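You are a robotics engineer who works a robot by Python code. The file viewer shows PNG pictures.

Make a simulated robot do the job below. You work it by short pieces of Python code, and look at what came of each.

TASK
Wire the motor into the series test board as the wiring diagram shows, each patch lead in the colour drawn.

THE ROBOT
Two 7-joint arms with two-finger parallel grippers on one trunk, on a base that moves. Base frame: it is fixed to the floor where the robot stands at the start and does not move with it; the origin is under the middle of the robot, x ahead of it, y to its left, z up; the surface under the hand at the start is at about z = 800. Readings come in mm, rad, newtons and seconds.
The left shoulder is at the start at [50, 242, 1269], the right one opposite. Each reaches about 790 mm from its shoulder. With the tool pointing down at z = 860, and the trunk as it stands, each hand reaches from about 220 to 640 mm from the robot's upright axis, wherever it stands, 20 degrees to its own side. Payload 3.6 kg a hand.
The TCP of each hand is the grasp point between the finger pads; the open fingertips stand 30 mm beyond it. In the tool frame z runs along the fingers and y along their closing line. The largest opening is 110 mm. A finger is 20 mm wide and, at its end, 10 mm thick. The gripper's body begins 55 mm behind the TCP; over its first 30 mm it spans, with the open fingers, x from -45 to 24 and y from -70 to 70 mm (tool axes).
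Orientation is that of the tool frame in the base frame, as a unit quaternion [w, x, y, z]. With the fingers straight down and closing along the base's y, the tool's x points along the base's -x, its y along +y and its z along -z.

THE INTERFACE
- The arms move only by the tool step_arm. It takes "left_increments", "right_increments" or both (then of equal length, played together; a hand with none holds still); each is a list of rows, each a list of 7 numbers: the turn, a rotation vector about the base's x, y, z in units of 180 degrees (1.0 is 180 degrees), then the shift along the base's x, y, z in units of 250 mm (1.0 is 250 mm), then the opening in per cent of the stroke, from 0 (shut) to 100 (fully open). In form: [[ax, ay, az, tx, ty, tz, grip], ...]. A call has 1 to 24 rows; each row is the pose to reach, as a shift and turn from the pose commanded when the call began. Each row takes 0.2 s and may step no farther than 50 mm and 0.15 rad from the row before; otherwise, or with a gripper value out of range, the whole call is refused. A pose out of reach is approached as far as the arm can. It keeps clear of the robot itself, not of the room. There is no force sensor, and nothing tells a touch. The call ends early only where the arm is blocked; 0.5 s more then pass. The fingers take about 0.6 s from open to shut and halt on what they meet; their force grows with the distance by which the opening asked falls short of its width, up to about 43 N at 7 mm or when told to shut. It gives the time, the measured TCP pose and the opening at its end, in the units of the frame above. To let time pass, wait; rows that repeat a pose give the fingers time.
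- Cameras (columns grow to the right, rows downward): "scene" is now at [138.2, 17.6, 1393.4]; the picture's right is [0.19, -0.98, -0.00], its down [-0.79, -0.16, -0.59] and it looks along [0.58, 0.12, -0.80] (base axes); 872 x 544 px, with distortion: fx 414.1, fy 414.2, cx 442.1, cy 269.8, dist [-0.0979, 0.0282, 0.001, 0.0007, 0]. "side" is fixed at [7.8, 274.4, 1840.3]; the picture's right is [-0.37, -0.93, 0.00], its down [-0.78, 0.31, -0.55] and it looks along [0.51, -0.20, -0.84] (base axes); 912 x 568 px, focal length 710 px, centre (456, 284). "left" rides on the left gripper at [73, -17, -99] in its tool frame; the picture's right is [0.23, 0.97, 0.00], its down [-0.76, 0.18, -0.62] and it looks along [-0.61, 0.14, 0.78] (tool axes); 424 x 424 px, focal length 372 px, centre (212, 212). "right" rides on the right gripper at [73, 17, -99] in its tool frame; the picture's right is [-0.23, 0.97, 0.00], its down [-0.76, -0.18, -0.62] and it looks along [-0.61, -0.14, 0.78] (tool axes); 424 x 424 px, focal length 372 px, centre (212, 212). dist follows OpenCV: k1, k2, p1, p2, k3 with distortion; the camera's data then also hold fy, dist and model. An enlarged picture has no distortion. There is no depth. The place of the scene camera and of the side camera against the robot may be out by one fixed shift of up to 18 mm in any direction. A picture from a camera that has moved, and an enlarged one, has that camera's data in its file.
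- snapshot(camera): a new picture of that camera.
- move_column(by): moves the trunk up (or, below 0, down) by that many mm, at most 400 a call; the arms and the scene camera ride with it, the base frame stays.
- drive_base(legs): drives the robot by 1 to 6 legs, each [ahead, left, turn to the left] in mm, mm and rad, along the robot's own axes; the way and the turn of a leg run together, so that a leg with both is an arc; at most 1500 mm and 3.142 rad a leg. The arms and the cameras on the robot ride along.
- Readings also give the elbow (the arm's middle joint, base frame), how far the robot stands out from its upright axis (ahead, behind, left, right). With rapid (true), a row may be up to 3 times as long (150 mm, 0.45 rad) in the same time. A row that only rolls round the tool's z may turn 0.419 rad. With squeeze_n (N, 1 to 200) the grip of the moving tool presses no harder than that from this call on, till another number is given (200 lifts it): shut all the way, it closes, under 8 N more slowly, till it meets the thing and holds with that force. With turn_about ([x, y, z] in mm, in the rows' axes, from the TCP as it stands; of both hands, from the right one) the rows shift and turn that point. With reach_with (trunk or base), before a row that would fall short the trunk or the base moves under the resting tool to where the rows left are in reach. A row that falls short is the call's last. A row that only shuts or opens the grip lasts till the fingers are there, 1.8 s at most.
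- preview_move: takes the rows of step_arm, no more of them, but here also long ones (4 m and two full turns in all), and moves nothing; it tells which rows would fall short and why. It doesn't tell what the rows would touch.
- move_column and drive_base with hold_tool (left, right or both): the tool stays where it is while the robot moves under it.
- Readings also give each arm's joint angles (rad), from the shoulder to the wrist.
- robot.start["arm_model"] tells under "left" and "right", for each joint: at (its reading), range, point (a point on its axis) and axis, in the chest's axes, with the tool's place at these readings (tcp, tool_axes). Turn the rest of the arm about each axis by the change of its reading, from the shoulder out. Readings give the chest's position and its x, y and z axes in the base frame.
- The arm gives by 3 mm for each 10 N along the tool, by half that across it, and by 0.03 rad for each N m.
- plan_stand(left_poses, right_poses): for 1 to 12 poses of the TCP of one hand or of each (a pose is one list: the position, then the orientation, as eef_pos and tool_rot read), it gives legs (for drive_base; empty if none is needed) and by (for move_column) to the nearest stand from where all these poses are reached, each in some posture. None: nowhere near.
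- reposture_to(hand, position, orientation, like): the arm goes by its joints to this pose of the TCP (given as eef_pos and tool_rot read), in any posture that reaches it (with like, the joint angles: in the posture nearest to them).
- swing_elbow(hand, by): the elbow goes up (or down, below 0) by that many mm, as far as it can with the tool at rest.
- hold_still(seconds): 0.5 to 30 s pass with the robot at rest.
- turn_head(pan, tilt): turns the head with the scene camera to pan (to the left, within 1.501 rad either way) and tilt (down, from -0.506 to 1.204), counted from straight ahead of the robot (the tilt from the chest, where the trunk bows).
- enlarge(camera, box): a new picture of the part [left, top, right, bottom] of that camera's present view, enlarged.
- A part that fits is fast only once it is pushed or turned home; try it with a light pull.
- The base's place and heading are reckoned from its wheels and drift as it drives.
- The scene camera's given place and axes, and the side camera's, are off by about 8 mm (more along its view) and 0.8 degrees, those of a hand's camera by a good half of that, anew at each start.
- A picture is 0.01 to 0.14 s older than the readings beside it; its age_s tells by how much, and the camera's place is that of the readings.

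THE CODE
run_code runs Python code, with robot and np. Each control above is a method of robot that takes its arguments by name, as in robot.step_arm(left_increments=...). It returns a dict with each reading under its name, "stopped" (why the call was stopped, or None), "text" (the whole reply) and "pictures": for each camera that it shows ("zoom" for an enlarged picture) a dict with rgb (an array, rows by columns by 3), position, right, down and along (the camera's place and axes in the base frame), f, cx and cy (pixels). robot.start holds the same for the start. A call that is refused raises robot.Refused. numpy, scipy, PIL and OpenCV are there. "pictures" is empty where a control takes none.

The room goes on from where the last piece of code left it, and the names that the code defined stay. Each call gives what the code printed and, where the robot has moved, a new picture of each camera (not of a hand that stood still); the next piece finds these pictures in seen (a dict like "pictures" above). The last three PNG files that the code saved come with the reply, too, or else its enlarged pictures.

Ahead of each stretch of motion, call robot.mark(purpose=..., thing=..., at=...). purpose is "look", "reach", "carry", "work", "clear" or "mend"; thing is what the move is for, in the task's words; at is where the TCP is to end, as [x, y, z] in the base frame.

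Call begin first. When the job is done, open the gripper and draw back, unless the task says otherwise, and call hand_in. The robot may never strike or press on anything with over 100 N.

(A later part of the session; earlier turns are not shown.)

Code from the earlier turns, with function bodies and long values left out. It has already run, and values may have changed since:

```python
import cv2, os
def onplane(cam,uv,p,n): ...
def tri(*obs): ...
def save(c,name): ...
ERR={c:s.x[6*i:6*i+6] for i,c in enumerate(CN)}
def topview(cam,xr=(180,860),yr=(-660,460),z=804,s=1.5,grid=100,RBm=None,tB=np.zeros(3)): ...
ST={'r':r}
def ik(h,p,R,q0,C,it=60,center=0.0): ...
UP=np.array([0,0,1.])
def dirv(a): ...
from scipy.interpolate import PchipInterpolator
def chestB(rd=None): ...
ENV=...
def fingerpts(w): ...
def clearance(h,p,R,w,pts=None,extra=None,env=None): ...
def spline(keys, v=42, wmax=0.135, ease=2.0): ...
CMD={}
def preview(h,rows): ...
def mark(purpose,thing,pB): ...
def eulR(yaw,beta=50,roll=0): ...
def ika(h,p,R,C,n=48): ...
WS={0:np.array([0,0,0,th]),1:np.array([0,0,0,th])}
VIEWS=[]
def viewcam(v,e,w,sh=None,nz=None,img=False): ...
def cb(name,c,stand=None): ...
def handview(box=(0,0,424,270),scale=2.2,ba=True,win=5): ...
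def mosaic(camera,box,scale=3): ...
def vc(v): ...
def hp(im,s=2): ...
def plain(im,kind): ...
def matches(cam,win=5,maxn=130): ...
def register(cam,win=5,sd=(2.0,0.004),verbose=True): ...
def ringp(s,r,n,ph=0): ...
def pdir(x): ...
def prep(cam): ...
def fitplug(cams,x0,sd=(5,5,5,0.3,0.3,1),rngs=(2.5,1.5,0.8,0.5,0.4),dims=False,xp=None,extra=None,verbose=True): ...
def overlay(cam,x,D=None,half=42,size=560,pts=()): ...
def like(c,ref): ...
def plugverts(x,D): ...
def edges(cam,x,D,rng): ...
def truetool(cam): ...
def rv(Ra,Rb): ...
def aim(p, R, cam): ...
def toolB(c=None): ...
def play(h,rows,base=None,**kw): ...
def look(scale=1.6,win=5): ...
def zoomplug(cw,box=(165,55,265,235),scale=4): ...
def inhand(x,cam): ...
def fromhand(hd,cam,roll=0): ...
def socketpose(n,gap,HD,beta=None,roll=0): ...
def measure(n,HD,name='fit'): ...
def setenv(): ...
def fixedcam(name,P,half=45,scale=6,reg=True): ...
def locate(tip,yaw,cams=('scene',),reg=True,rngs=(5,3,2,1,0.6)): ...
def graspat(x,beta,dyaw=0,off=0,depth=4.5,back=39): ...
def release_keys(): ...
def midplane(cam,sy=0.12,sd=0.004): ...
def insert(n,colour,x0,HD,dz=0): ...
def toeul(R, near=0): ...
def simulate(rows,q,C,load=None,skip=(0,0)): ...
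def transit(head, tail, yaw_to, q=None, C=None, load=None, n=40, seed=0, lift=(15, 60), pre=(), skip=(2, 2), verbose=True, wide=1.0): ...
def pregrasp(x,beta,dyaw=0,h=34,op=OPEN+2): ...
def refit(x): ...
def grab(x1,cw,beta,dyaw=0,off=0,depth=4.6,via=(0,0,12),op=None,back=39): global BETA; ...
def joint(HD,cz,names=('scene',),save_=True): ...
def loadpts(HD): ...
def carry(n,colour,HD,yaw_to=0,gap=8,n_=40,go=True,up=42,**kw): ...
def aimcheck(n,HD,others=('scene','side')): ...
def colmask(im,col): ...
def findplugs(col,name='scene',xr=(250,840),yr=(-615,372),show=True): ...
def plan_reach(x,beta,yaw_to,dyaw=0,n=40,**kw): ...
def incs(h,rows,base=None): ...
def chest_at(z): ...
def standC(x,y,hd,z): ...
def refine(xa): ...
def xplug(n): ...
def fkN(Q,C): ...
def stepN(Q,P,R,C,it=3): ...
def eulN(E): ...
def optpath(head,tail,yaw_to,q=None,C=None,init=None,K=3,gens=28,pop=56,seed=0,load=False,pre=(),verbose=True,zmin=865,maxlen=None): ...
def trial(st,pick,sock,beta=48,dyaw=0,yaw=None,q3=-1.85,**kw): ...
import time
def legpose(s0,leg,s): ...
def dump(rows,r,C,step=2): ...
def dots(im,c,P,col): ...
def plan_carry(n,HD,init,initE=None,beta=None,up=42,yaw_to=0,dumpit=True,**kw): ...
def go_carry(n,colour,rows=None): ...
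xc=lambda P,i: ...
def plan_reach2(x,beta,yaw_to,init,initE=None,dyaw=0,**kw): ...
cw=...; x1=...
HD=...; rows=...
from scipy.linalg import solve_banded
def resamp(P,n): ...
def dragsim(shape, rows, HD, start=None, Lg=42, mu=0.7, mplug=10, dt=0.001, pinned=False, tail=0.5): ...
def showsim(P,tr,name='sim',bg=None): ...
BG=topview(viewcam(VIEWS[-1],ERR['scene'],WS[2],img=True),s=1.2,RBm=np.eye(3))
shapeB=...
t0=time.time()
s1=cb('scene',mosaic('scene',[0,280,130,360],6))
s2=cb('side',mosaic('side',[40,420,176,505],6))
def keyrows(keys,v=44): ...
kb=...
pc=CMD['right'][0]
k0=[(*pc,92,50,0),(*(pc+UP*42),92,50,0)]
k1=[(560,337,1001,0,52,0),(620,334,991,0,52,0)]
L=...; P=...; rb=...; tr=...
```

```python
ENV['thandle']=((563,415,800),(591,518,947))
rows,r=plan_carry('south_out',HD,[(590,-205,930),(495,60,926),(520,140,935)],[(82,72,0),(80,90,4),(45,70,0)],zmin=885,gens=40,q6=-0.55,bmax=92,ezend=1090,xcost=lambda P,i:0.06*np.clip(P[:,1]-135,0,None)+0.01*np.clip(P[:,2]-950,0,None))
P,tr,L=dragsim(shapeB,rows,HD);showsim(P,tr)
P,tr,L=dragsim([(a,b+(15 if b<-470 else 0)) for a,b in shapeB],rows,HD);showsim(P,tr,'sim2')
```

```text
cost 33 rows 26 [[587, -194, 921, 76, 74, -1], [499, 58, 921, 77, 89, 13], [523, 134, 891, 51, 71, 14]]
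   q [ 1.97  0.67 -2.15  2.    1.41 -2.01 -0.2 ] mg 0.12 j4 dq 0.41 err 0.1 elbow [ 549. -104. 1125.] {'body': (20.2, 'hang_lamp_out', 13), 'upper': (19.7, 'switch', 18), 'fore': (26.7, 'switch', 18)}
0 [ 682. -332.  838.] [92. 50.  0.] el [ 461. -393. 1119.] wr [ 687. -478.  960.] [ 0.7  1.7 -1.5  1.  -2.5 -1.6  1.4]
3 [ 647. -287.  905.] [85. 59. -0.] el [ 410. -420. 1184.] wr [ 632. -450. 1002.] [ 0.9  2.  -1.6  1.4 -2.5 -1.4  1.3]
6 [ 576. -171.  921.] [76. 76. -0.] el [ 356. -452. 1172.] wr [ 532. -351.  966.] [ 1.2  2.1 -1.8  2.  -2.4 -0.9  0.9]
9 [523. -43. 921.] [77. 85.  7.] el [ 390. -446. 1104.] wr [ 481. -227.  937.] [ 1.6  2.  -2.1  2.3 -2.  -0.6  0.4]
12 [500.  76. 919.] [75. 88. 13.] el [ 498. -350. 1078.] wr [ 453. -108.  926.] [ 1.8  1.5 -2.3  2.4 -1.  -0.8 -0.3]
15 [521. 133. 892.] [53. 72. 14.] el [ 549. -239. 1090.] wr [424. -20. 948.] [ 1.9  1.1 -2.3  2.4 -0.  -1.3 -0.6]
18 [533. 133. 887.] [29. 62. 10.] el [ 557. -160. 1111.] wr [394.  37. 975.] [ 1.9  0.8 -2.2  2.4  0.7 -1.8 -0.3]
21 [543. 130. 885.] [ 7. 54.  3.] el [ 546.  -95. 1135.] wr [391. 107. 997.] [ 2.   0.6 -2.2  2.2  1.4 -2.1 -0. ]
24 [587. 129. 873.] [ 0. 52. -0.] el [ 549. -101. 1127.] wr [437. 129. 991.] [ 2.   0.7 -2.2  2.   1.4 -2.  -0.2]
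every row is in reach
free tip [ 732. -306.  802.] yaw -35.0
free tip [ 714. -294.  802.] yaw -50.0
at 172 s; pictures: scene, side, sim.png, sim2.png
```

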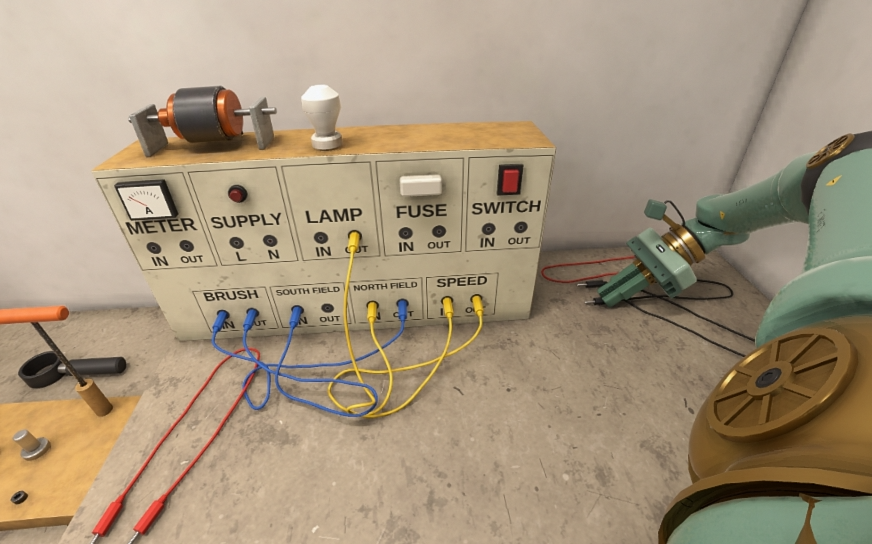

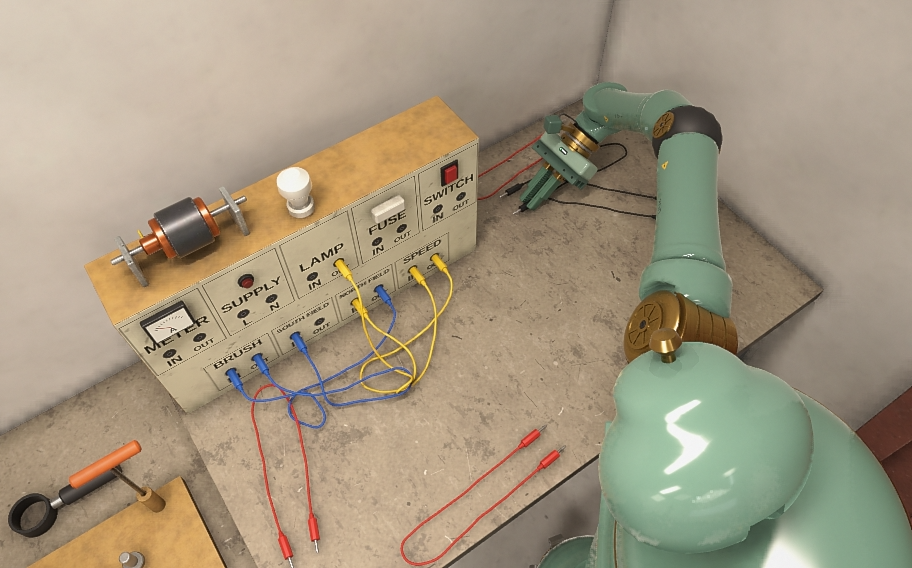

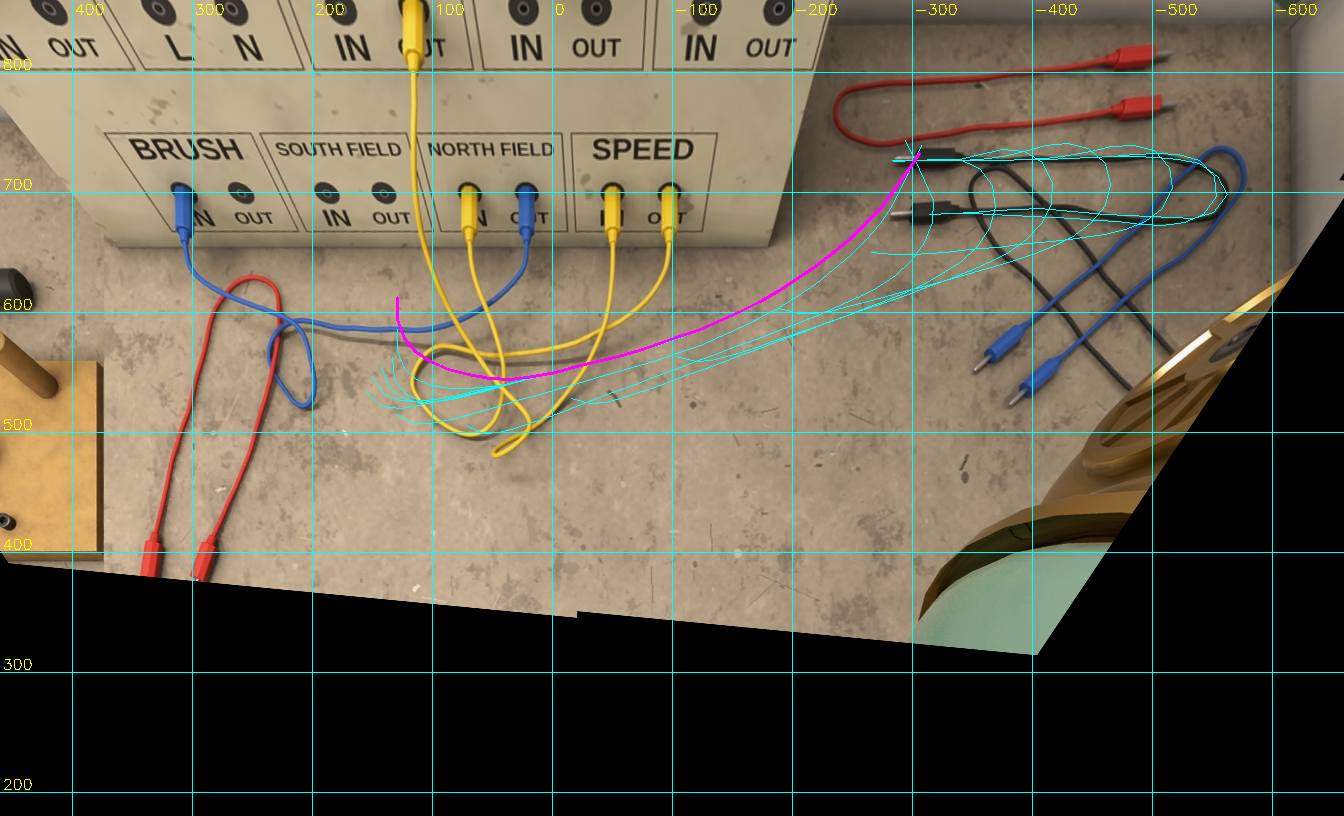

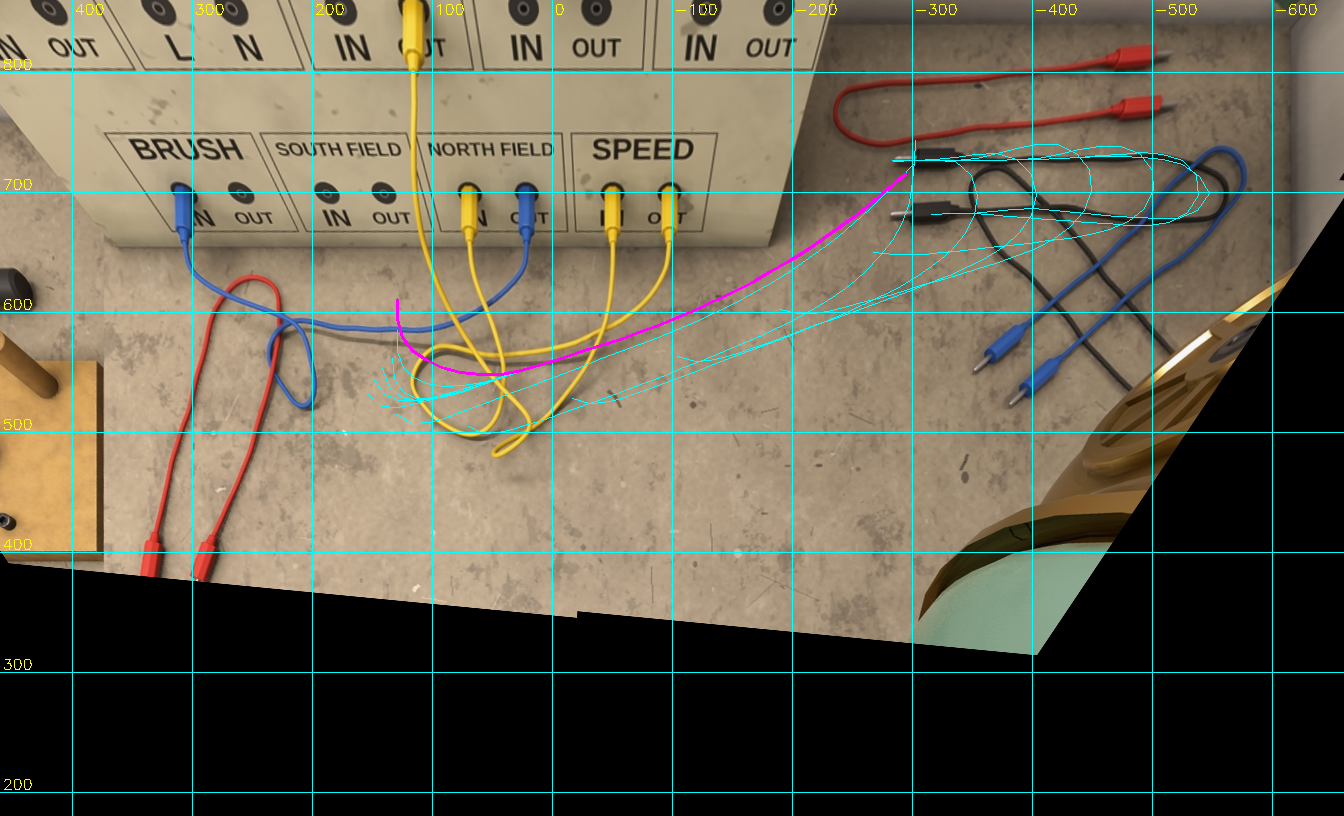

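```python
if go_carry('south_out','black'):
    x0,xa=aimcheck('south_out',HD)
```

```text
t 179.4 right at [594.  126.4 872.8] track [ 0.4 -2.8  1.3] [-2. -2.  1.] w 10.6 q [1.51, 0.78, -1.58, 2.0, 1.35, -2.36, -0.31] elbow [ 547. -142. 1031.]
reg board 20 table 0 med 0.02 in 20 shift [-0.6 -1.2 -0.5] rot [ 0.8  0.7 -0.5]
plug tip [649.27 125.71 851.39] yaw/pitch/roll [0.4 1.5 1. ] n 94/98 med 0.057 sd [0.2  0.09 0.4 ]
expected [648.62 125.35 851.  ] [-0.1  0. ] to socket [ 7.88  0.79 -1.15] true-cmd [-0.9 -3.7  1.1]
reg board 72 table 41 med 0.04 in 111 shift [-0.2 -0.4  0.3] rot [0.4 0.2 0.3]
at 179 s; pictures: scene, right, side, aim.png
```

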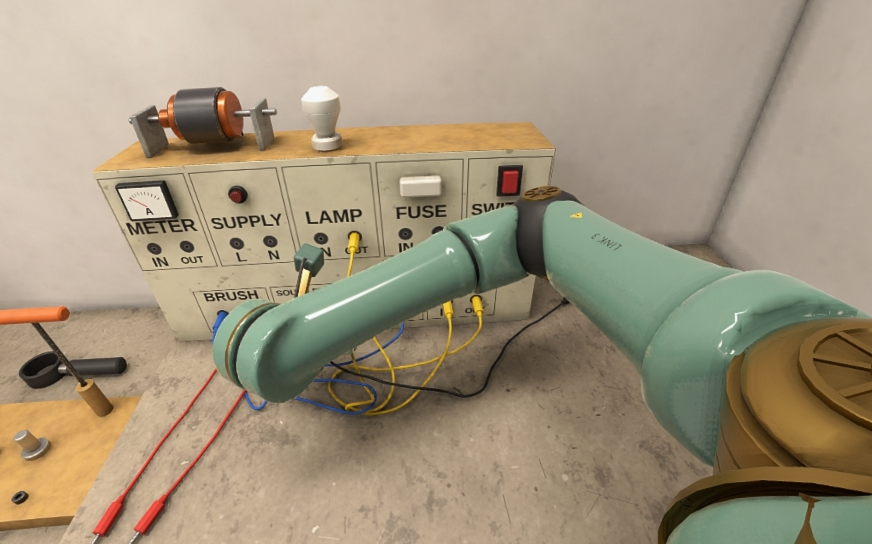

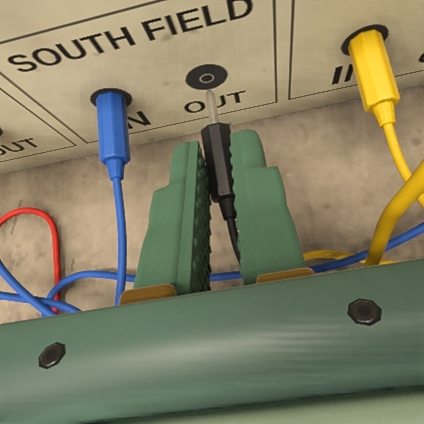

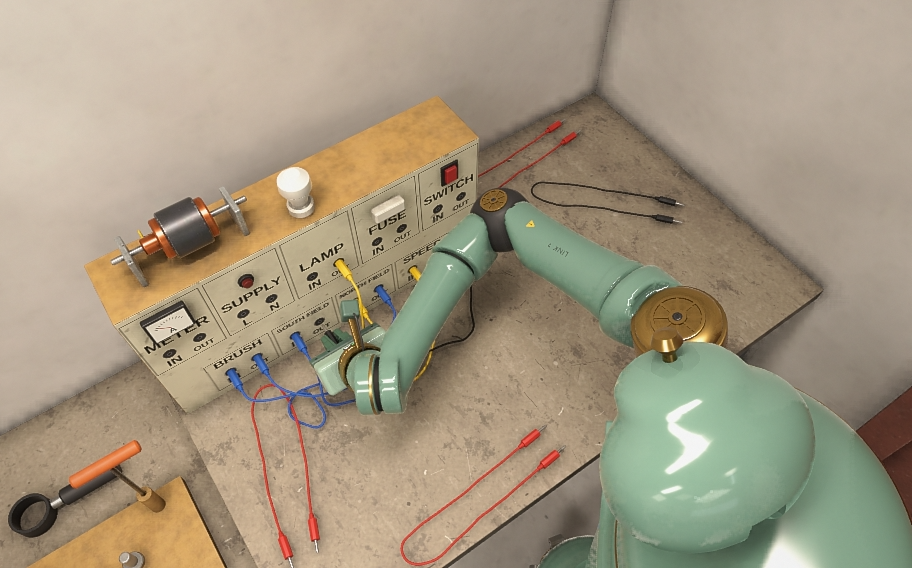

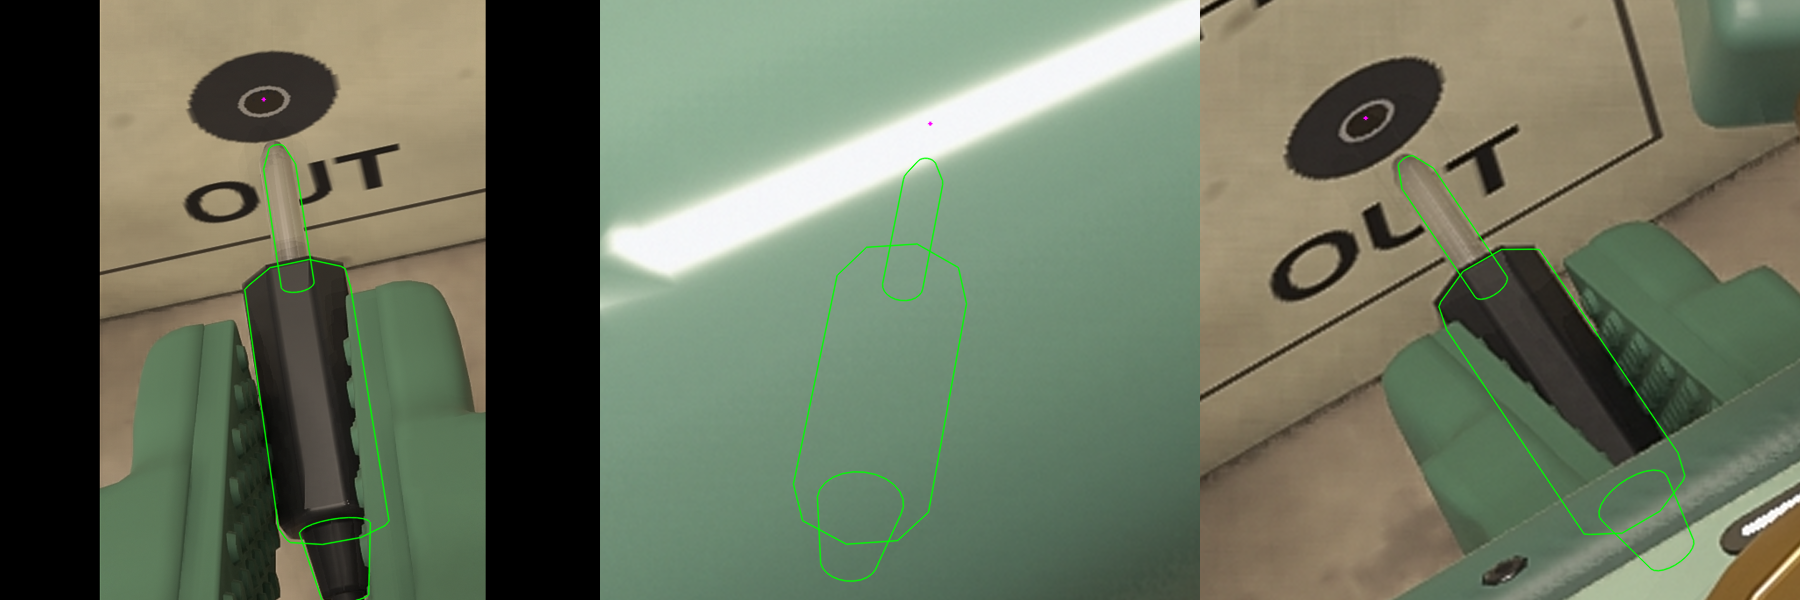

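```python
ST['cs']=[ST['cs'][0],ST['cs'][2]]
x0,HD=refine(xa);print(x0,HD)
if abs(x0[2]-851.2)<0.8 and abs(x0[1]-125.7)<0.5: insert('south_out','black',x0,HD)
```

```text
plug tip [649.48 125.71 851.14] yaw/pitch/roll [ 0.3  1.9 -0.3] n 141/165 med 0.043 sd [0.11 0.06 0.28]
[649.479 125.711 851.142   0.006   0.032  -0.006] (array([18.123, -0.087, 57.943]), array([ 0.641, -0.002,  0.767]))
t 180.5 right at [605.9 127.8 870.6] track [-0.7 -1.8  0.5] [-2. -0. -3.] w 10.6 q [1.51, 0.79, -1.57, 1.96, 1.3, -2.3, -0.38] elbow [ 548. -146. 1028.]
reg board 22 table 0 med 0.04 in 22 shift [ 0.1 -2.  -0.2] rot [0.3 0.3 1.6]
entered: depth 5.7 (by plug 5.5) side 0.0 up -0.6
t 182.2 right at [620.1 129.2 871.9] track [ 2.3 -0.4  1.8] [-7.  4. -5.] w 10.6 q [1.51, 0.8, -1.56, 1.93, 1.26, -2.24, -0.44] elbow [ 547. -146. 1030.]
reg board 21 table 0 med 0.04 in 21 shift [-1.1 -3.1 -1.2] rot [1.9 0.1 0. ]
after pull: depth 18.61 (by plug 20.02) side 0.2 up -0.6
at 182 s; pictures: scene, right, side, aim.png, ins.png
```

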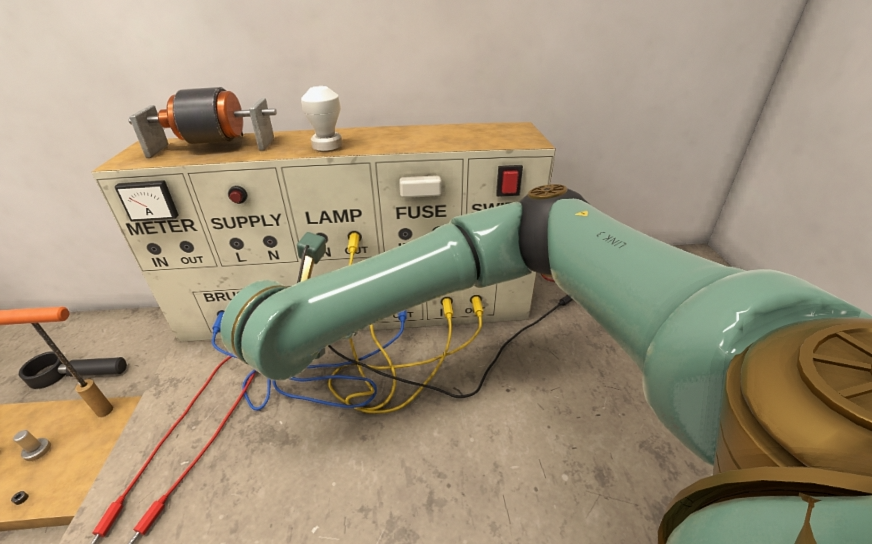

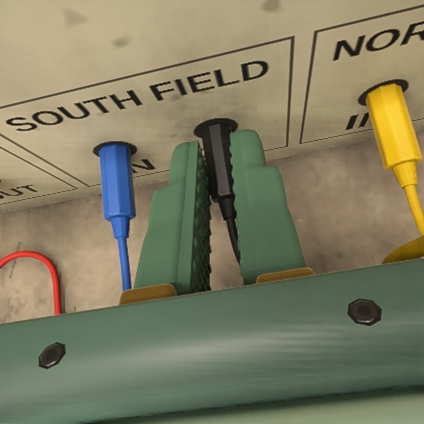

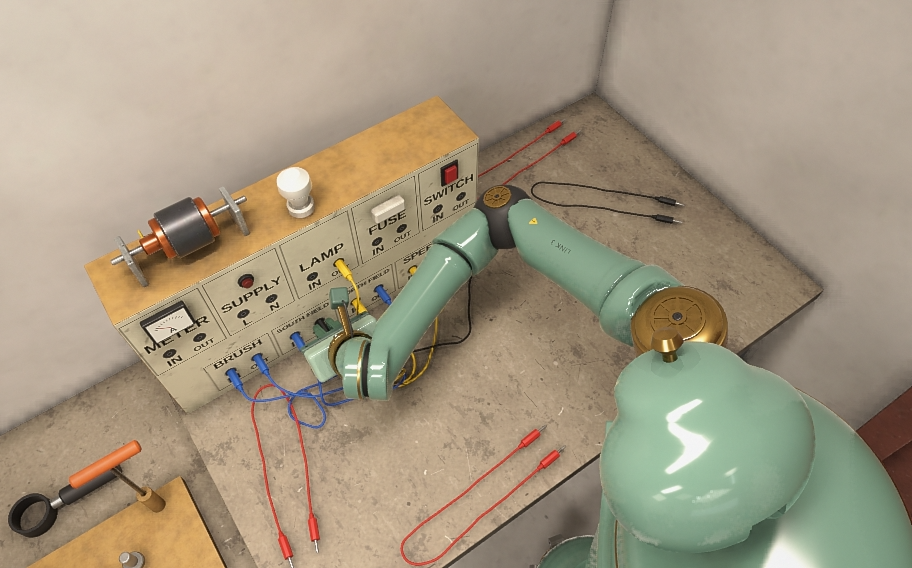

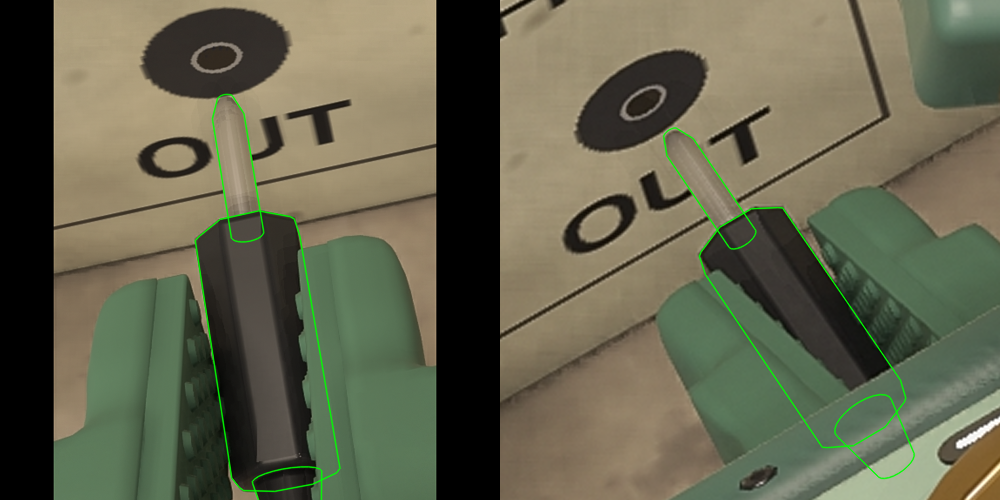

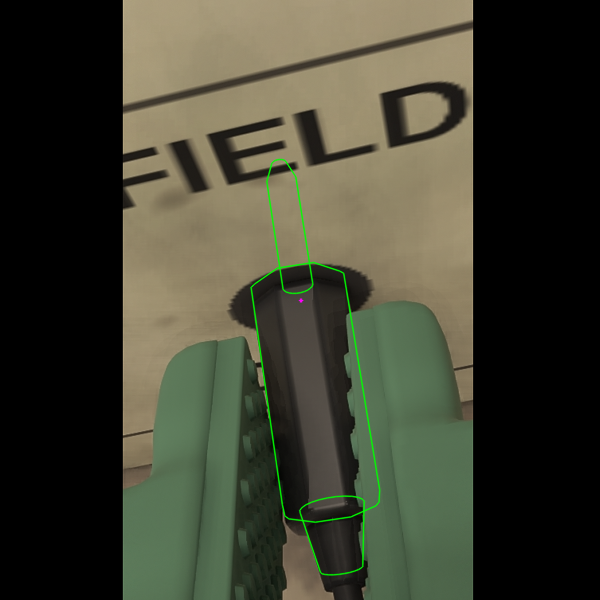

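```python
c=fixedcam('scene',np.array([690,-260,806.]),half=45)
im=topview(c,(600,780),(-350,-170),z=806,s=5,grid=20,RBm=np.eye(3));save(im,'top');save(c,'z')
```

```text
reg board 27 table 45 med 0.02 in 71 shift [-0.5 -0.4  0.2] rot [ 0.2 -0.3  0.3]
at 182 s; pictures: top.png, z.png
```

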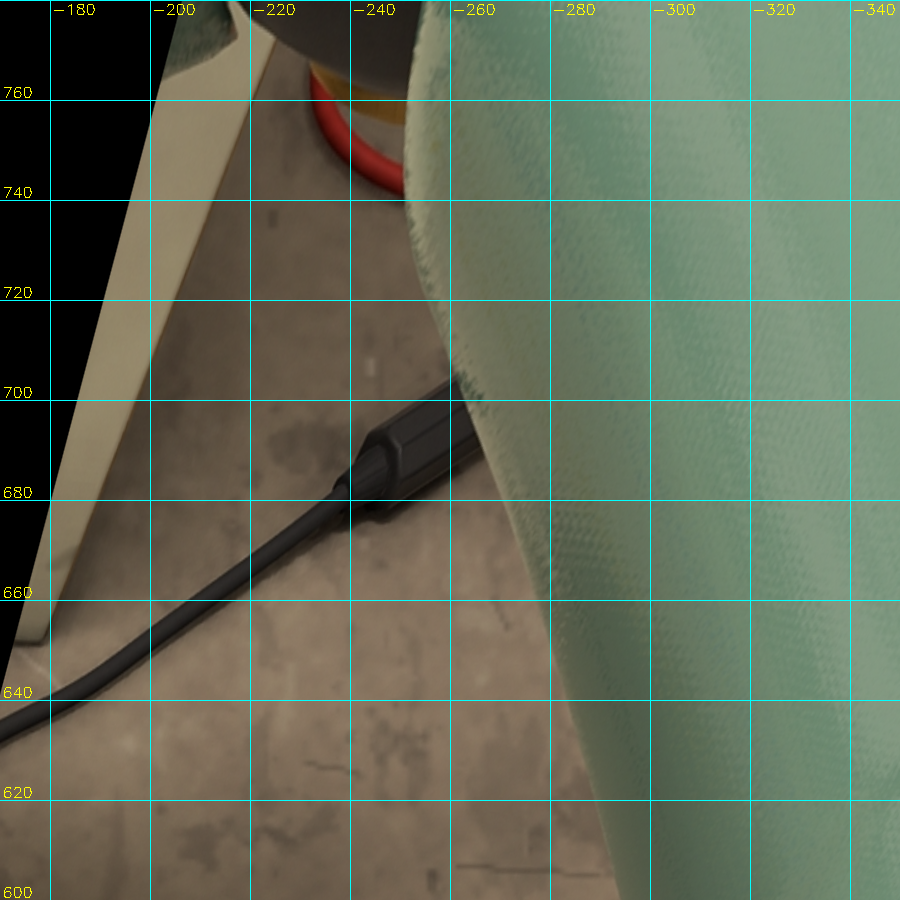

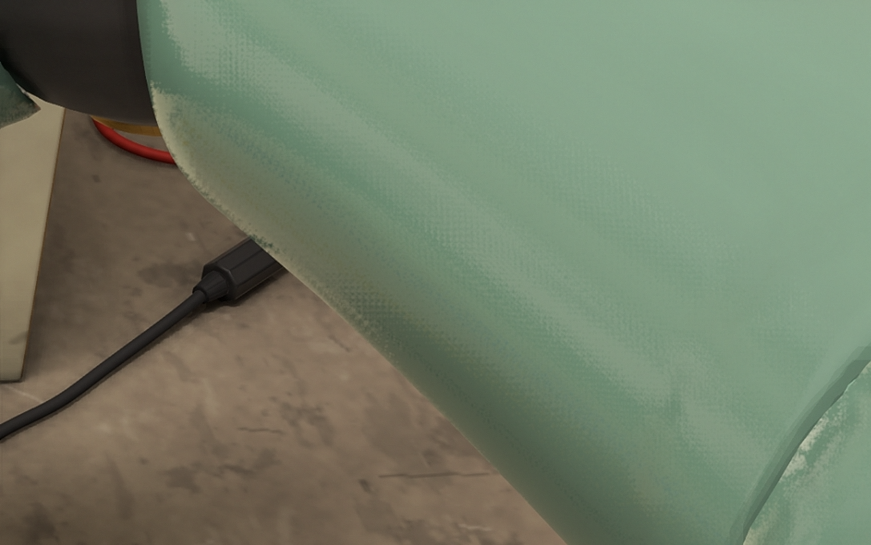

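```python
x=np.array([713,-285,806,np.radians(-56),0,0]);C=chestB()
x_,qq=fitplug([c],x,sd=(3,3,0.2,0.1,0.01,0.05),rngs=(2,1.5,1,0.6));save(overlay(c,x_,half=50),'loc')
for beta in (42,48,55):
  for dy in (0,10,20,28,35):
    pg,Rg=graspat(x,beta,dy);Q,E,Mg=ika('right',pg,Rg,C,48);k=(Q[:,5]<0)&(Q[:,2]<0)&(Mg>0.1)
    best=None
    for q_ in Q[k]:
        _,_,pts=ik('right',pg,Rg,q_,C,it=1);cl=clearance('right',pg,Rg,34,pts);s=min(cl['fore'][0],cl['upper'][0])
        if best is None or s>best[0]: best=(s,q_.round(1),pts[3].round(),pts[5].round(),cl['fore'])
    env={k_:v for k_,v in ENV.items() if k_!='table'};cl=clearance('right',pg,Rg,34,None,None,env)
    print(beta,dy,cl,k.sum(),best)
```

```text
plug tip [ 711.84 -285.64  806.  ] yaw/pitch/roll [-57.2   0.2   1.3] n 63/72 med 0.039 sd [0.36 0.39 0.2 ]
42 0 {'body': (-35.2, 'board'), 'cam': (39.0, 'board'), 'finger': (6.7, 'board')} 9 (-23.4, array([ 0.1,  1.6, -0.3,  1.9,  1.5, -2. , -0.2]), array([ 486., -368., 1091.]), array([ 613., -136.,  972.]), (-23.4, 'switch'))
42 10 {'body': (-23.9, 'board'), 'cam': (42.8, 'board'), 'finger': (8.5, 'board')} 10 (-11.4, array([ 2.3,  1.7, -2.4,  2. ,  1.3, -1.9, -0.4]), array([ 463., -391., 1069.]), array([ 594., -152.,  972.]), (-11.4, 'switch'))
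42 20 {'body': (-15.7, 'board'), 'cam': (47.5, 'board'), 'finger': (12.3, 'board')} 10 (4.7, array([ 2. ,  1.7, -2.2,  2.1,  1.2, -1.8, -0.6]), array([ 447., -407., 1075.]), array([ 578., -170.,  972.]), (4.7, 'switch'))
42 28 {'body': (-8.8, 'board'), 'cam': (51.9, 'board'), 'finger': (16.6, 'board')} 12 (19.6, array([ 1.9,  1.8, -2.1,  2.1,  1. , -1.6, -0.8]), array([ 432., -419., 1079.]), array([ 567., -187.,  972.]), (19.6, 'switch'))
42 35 {'body': (-4.2, 'board'), 'cam': (56.0, 'board'), 'finger': (22.4, 'board')} 14 (33.3, array([ 1.8,  1.9, -2.1,  2.1,  1. , -1.5, -1. ]), array([ 418., -429., 1081.]), array([ 560., -202.,  972.]), (33.3, 'switch'))
48 0 {'body': (-35.3, 'board'), 'cam': (24.8, 'board'), 'finger': (2.2, 'board')} 10 (-5.4, array([ 0.1,  1.4, -0.1,  1.9,  1.4, -2.3, -0.1]), array([ 474., -370., 1032.]), array([ 604., -123.,  956.]), (-5.4, 'switch'))
48 10 {'body': (-22.7, 'board'), 'cam': (32.1, 'board'), 'finger': (4.6, 'board')} 9 (7.4, array([ 0.6,  1.6, -0.9,  2. ,  1.3, -1.9, -0.3]), array([ 481., -373., 1095.]), array([ 583., -140.,  956.]), (7.4, 'switch'))
48 20 {'body': (-14.9, 'board'), 'cam': (39.5, 'board'), 'finger': (9.1, 'board')} 10 (21.7, array([ 2. ,  1.7, -2.2,  2.1,  1.1, -1.8, -0.5]), array([ 454., -400., 1075.]), array([ 565., -161.,  956.]), (21.7, 'switch'))
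48 28 {'body': (-7.8, 'board'), 'cam': (46.4, 'board'), 'finger': (15.0, 'board')} 11 (35.1, array([ 1.9,  1.8, -2.1,  2.1,  0.9, -1.7, -0.7]), array([ 438., -414., 1080.]), array([ 553., -179.,  956.]), (35.1, 'switch'))
48 35 {'body': (-4.3, 'board'), 'cam': (52.7, 'board'), 'finger': (22.5, 'board')} 13 (47.9, array([ 1.8,  1.8, -2.1,  2.2,  0.8, -1.5, -0.8]), array([ 423., -426., 1084.]), array([ 545., -197.,  956.]), (47.9, 'switch'))
55 0 {'body': (-35.0, 'board'), 'cam': (12.6, 'board'), 'finger': (-2.2, 'board')} 10 (7.0, array([ 0.7,  1.5, -1. ,  1.9,  1.4, -2.3,  0. ]), array([ 493., -353., 1054.]), array([ 595., -109.,  936.]), (7.0, 'board'))
55 10 {'body': (-24.5, 'board'), 'cam': (23.6, 'board'), 'finger': (0.8, 'board')} 9 (30.0, array([-0.2,  1.4, -0. ,  2. ,  1.2, -2.2, -0.2]), array([ 467., -379., 1036.]), array([ 571., -128.,  936.]), (30.0, 'switch'))
55 20 {'body': (-16.0, 'board'), 'cam': (35.5, 'board'), 'finger': (6.1, 'board')} 10 (44.2, array([ 2.1,  1.7, -2.4,  2.1,  1. , -1.9, -0.3]), array([ 464., -391., 1073.]), array([ 551., -151.,  936.]), (44.2, 'switch'))
55 28 {'body': (-8.4, 'board'), 'cam': (45.1, 'board'), 'finger': (15.1, 'board')} 10 (55.9, array([ 1.8,  1.7, -2.2,  2.2,  0.8, -1.8, -0.5]), array([ 448., -406., 1079.]), array([ 539., -171.,  936.]), (55.9, 'switch'))
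55 35 {'body': (-4.1, 'board'), 'cam': (53.6, 'board'), 'finger': (22.5, 'board')} 11 (67.7, array([ 1.7,  1.8, -2.1,  2.2,  0.7, -1.6, -0.6]), array([ 432., -419., 1085.]), array([ 530., -191.,  936.]), (67.7, 'switch'))
at 182 s; pictures: loc.png
```

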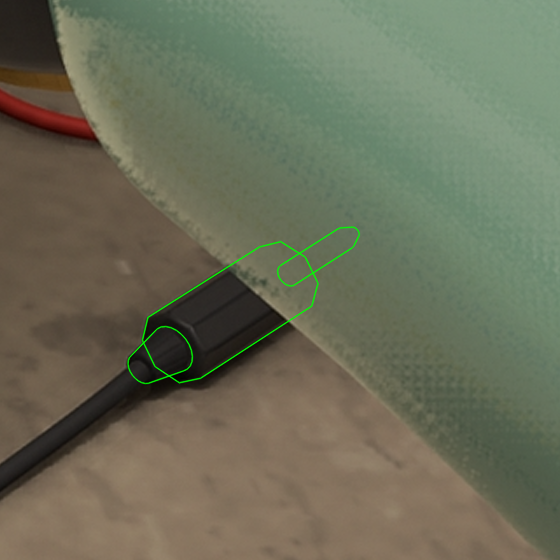

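```python
xK=x_.copy();psi=2
def virt(g,psi): return np.r_[np.array(g)+dirv(psi)[:2]*39,806,np.radians(psi),0,0]
xv=virt((700,-264.5),psi)
pg,tail=pregrasp(xv,48,op=52);r0,head=release_keys()
print(pg,clearance('right',pg,tail[1][1],57,None,None,{k_:v for k_,v in ENV.items() if k_!='table'}))
cand=[]
for ini,iE in (([(530,90,900),(530,-60,900),(600,-230,910)],[(-15,25,0),(-25,15,0),(-10,30,0)]),):
    rows,r=optpath(head,tail,psi,init=ini,initE=iE,pre=r0,load=False,zmin=885,gens=40,q6=-0.55)
    dump(rows,r,C,2);print(preview('right',rows));cand.append(rows)
    q,e,pts=ik('right',pg,tail[1][1],r['q'],C);print(q,e,clearance('right',pg,tail[1][1],57,pts))
```

```text
[ 684.879 -265.028  829.005] {'body': (24.9, 'board'), 'cam': (84.0, 'board'), 'finger': (40.1, 'board')}
cost 23 rows 19 [[510, 104, 942, -9, 39, 3], [545, -52, 1002, -10, 9, 4], [600, -199, 978, -1, 25, 3]]
   q [ 1.62  2.09 -1.86  2.18  0.68 -0.92 -1.44] mg 0.16 j4 dq 0.42 err 0.1 elbow [ 358. -461. 1113.] {'body': (24.2, 'switch', 13), 'cam': (27.6, 'board', 12), 'finger': (15.2, 'hang_lamp_out', 3), 'upper': (13.7, 'switch', 3), 'fore': (20.7, 'switch', 3)}
0 [619. 130. 870.] [ 0. 52. -0.] el [ 548. -146. 1028.] wr [469. 129. 987.] [ 1.5  0.8 -1.6  1.9  1.3 -2.2 -0.4]
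2 [602. 130. 895.] [ 0. 52. -0.] el [ 550. -142. 1038.] wr [ 452.  129. 1012.] [ 1.6  0.8 -1.5  2.   1.4 -2.4 -0.3]
4 [526. 116. 930.] [-7. 44.  2.] el [ 551. -114. 1100.] wr [ 394.  127. 1066.] [ 1.8  0.7 -1.7  2.2  2.  -2.6  0.2]
6 [515.  71. 964.] [-10.  29.   4.] el [ 556. -178. 1096.] wr [ 422.   76. 1130.] [ 1.8  0.9 -1.4  2.3  2.3 -2.6  0.1]
8 [531.  -1. 994.] [-10.  14.   4.] el [ 538. -273. 1079.] wr [ 484.   -6. 1178.] [ 1.5  1.2 -1.   2.3  2.5 -2.5 -0.2]
10 [ 555.  -87. 1001.] [-9. 11.  4.] el [ 481. -372. 1114.] wr [ 519.  -95. 1187.] [ 1.   1.6 -0.5  2.3  2.4 -2.2 -0.7]
12 [ 585. -171.  987.] [-2. 20.  4.] el [ 386. -435. 1181.] wr [ 519. -179. 1165.] [ 1.2  2.  -0.9  2.4  2.  -1.6 -1.4]
14 [ 627. -232.  956.] [ 1. 35.  2.] el [ 339. -460. 1163.] wr [ 519. -239. 1112.] [ 1.4  2.2 -1.3  2.4  1.5 -1.2 -1.6]
16 [ 670. -265.  897.] [ 2. 48.  0.] el [ 341. -465. 1126.] wr [ 529. -270. 1024.] [ 1.6  2.1 -1.7  2.2  0.8 -1.  -1.5]
18 [ 679. -265.  863.] [ 2. 48. -0.] el [ 358. -461. 1113.] wr [ 538. -270.  990.] [ 1.6  2.1 -1.9  2.2  0.7 -0.9 -1.4]
every row is in reach
[ 1.667  2.022 -1.999  2.111  0.542 -0.885 -1.346] 0.009082816208928693 {'body': (24.9, 'board'), 'cam': (84.0, 'board'), 'finger': (1.5, 'table'), 'upper': (99.9, 'rightwall'), 'fore': (89.2, 'board')}
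at 182 s; pictures: scene, side
```

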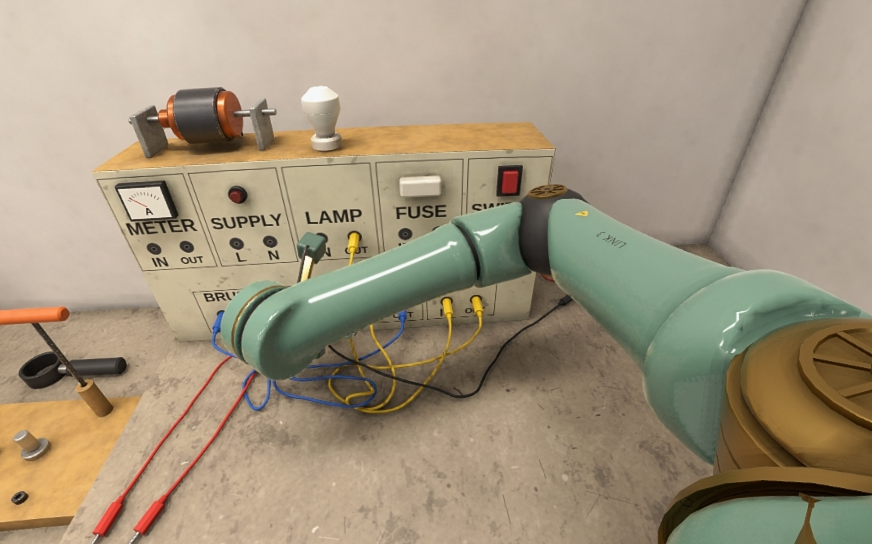

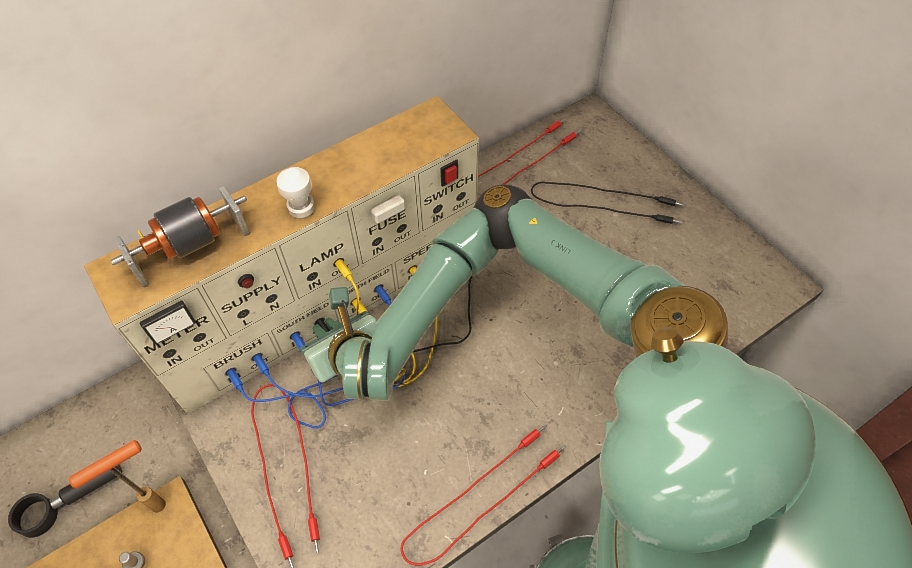

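```python
mark('reach','free plug of the black patch lead',pg)
if play('right',cand[0]):
    cw=look();cz=zoomplug(cw,(110,40,330,260),3.5);x1,qq=fitplug([cz],xK*[1,1,0,1,0,0]+[0,0,806,0,0,0],sd=(5,5,0.15,0.3,0.008,0.05),rngs=(3,2,1.2,0.8,0.5));save(overlay(cz,x1,half=55),'pre')
    print('true-cmd',(truetool(cw)[0]-CMD['right'][0]).round(1))
```

```text
t 186.3 right at [ 678.7 -267.4  863.4] track [-0.2 -2.2  0.4] [-8.  1. -6.] w 59.6 q [2.36, 2.3, -2.19, 2.17, 0.89, -1.23, -1.91] elbow [ 312. -454.  985.]
reg board 0 table 3 med 0.06 in 3 shift [ 0.6 -1.1  0. ] rot [-1.1 -0.4  0.4]
plug tip [ 711.96 -285.01  805.94] yaw/pitch/roll [-56.5   0.3  -2.5] n 125/148 med 0.048 sd [0.07 0.06 0.14]
true-cmd [-0.1 -3.3  0.8]
at 186 s; pictures: scene, right, side, pre.png
```

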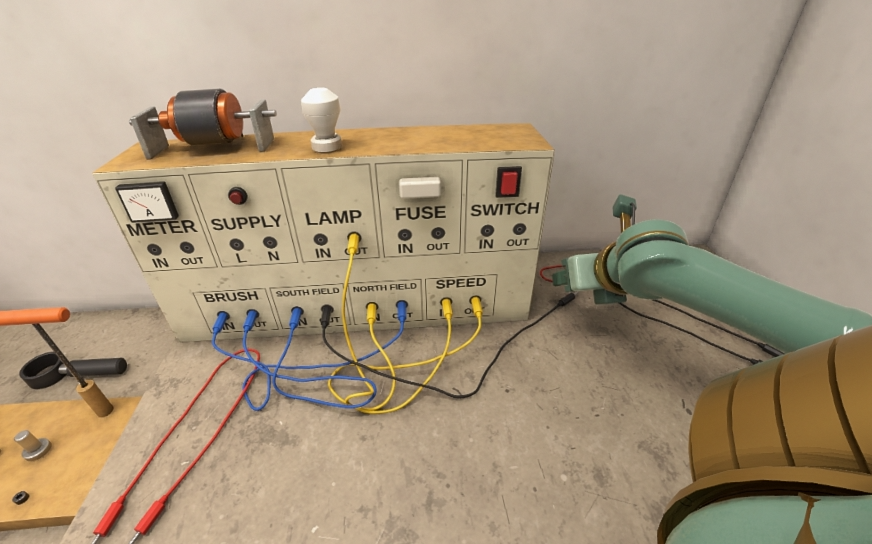

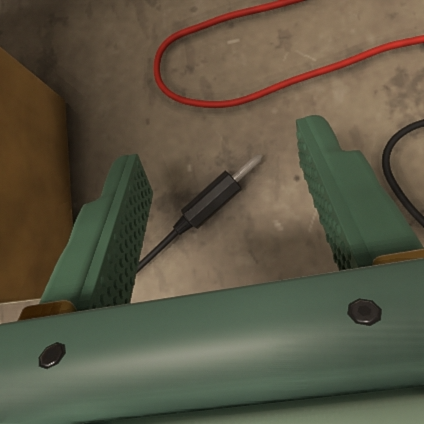

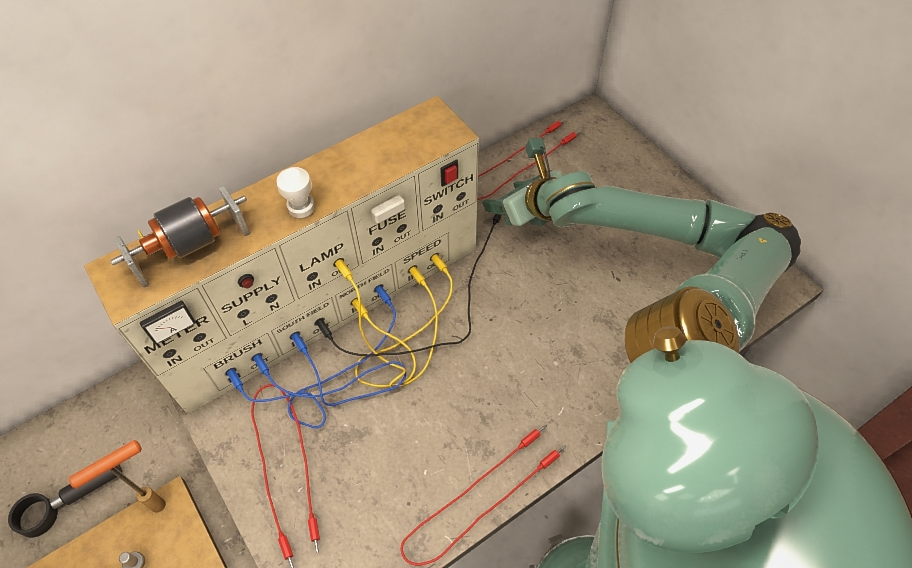

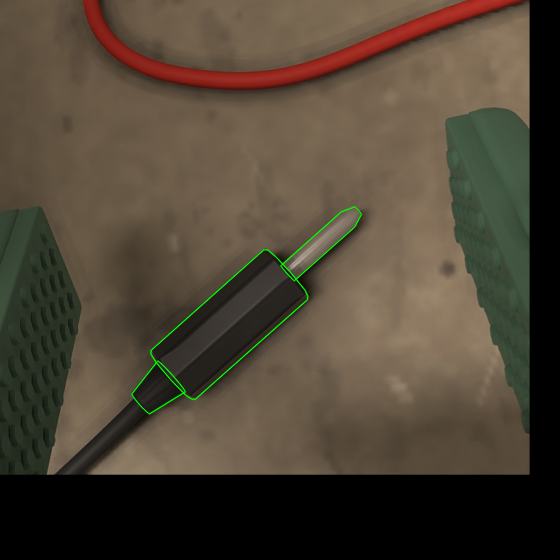

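```python
pa,Ra=aim(*graspat(virt((699.5,-265.5),psi),48,depth=4.0),cw);pb,Rb=aim(*graspat(virt((686,-271),psi),48,depth=4.0),cw)
rows=spline([CMD['right'],(pa+[0,0,12],Ra,52),(pa,Ra,52,0.5)],v=30)
rows+=[(pa+(pb-pa)*s,Ra,52+(22-52)*g) for s,g in((0,0.15),(0.2,0.4),(0.5,0.7),(0.8,1),(1,1),(1,1))]
mark('reach','free plug of the black patch lead',pb)
if play('right',rows):
    cw=look();cz=zoomplug(cw,(130,40,310,240),4);save(cz,'z');pt,Rt=truetool(cw);print(pt,(fingerpts(24)@Rt.T+pt)[:,2].min())
    best=None
    for yw in (-40,-25,-10,5):
        xx,qq=fitplug([cz],virt((686,-265),yw),sd=(5,5,0.15,0.3,0.008,0.05),rngs=(5,3,2,1.2,0.8,0.5))
        if best is None or qq>best[0]: best=(qq,xx)
    x1=best[1];save(overlay(cz,x1,half=50),'pre')
```

```text
t 189.0 right at [ 669.9 -270.2  830.9] track [-1.  -1.9  2.2] [-3. -5. -5.] w 23.8 q [2.3, 2.31, -2.27, 2.15, 0.74, -1.08, -1.86] elbow [ 305. -456.  990.]
NO REGISTRATION 0
[ 669.316 -270.136  831.23 ] 803.6865731050312
plug tip [ 718.72 -291.68  806.  ] yaw/pitch/roll [-38.3   0.    1.1] n 14/26 med 0.146 sd [0.33 0.32 0.15]
plug tip [ 718.15 -279.6   806.01] yaw/pitch/roll [-23.5  -0.1  -1.6] n 11/37 med 0.235 sd [0.15 0.29 0.15]
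plug tip [ 720.13 -271.84  806.01] yaw/pitch/roll [-13.4  -0.   -0.6] n 15/35 med 0.193 sd [0.12 0.32 0.15]
plug tip [ 721.5  -256.97  806.  ] yaw/pitch/roll [10.1  0.  -1.5] n 23/37 med 0.115 sd [0.13 0.22 0.15]
at 189 s; pictures: scene, right, side, z.png, pre.png
```

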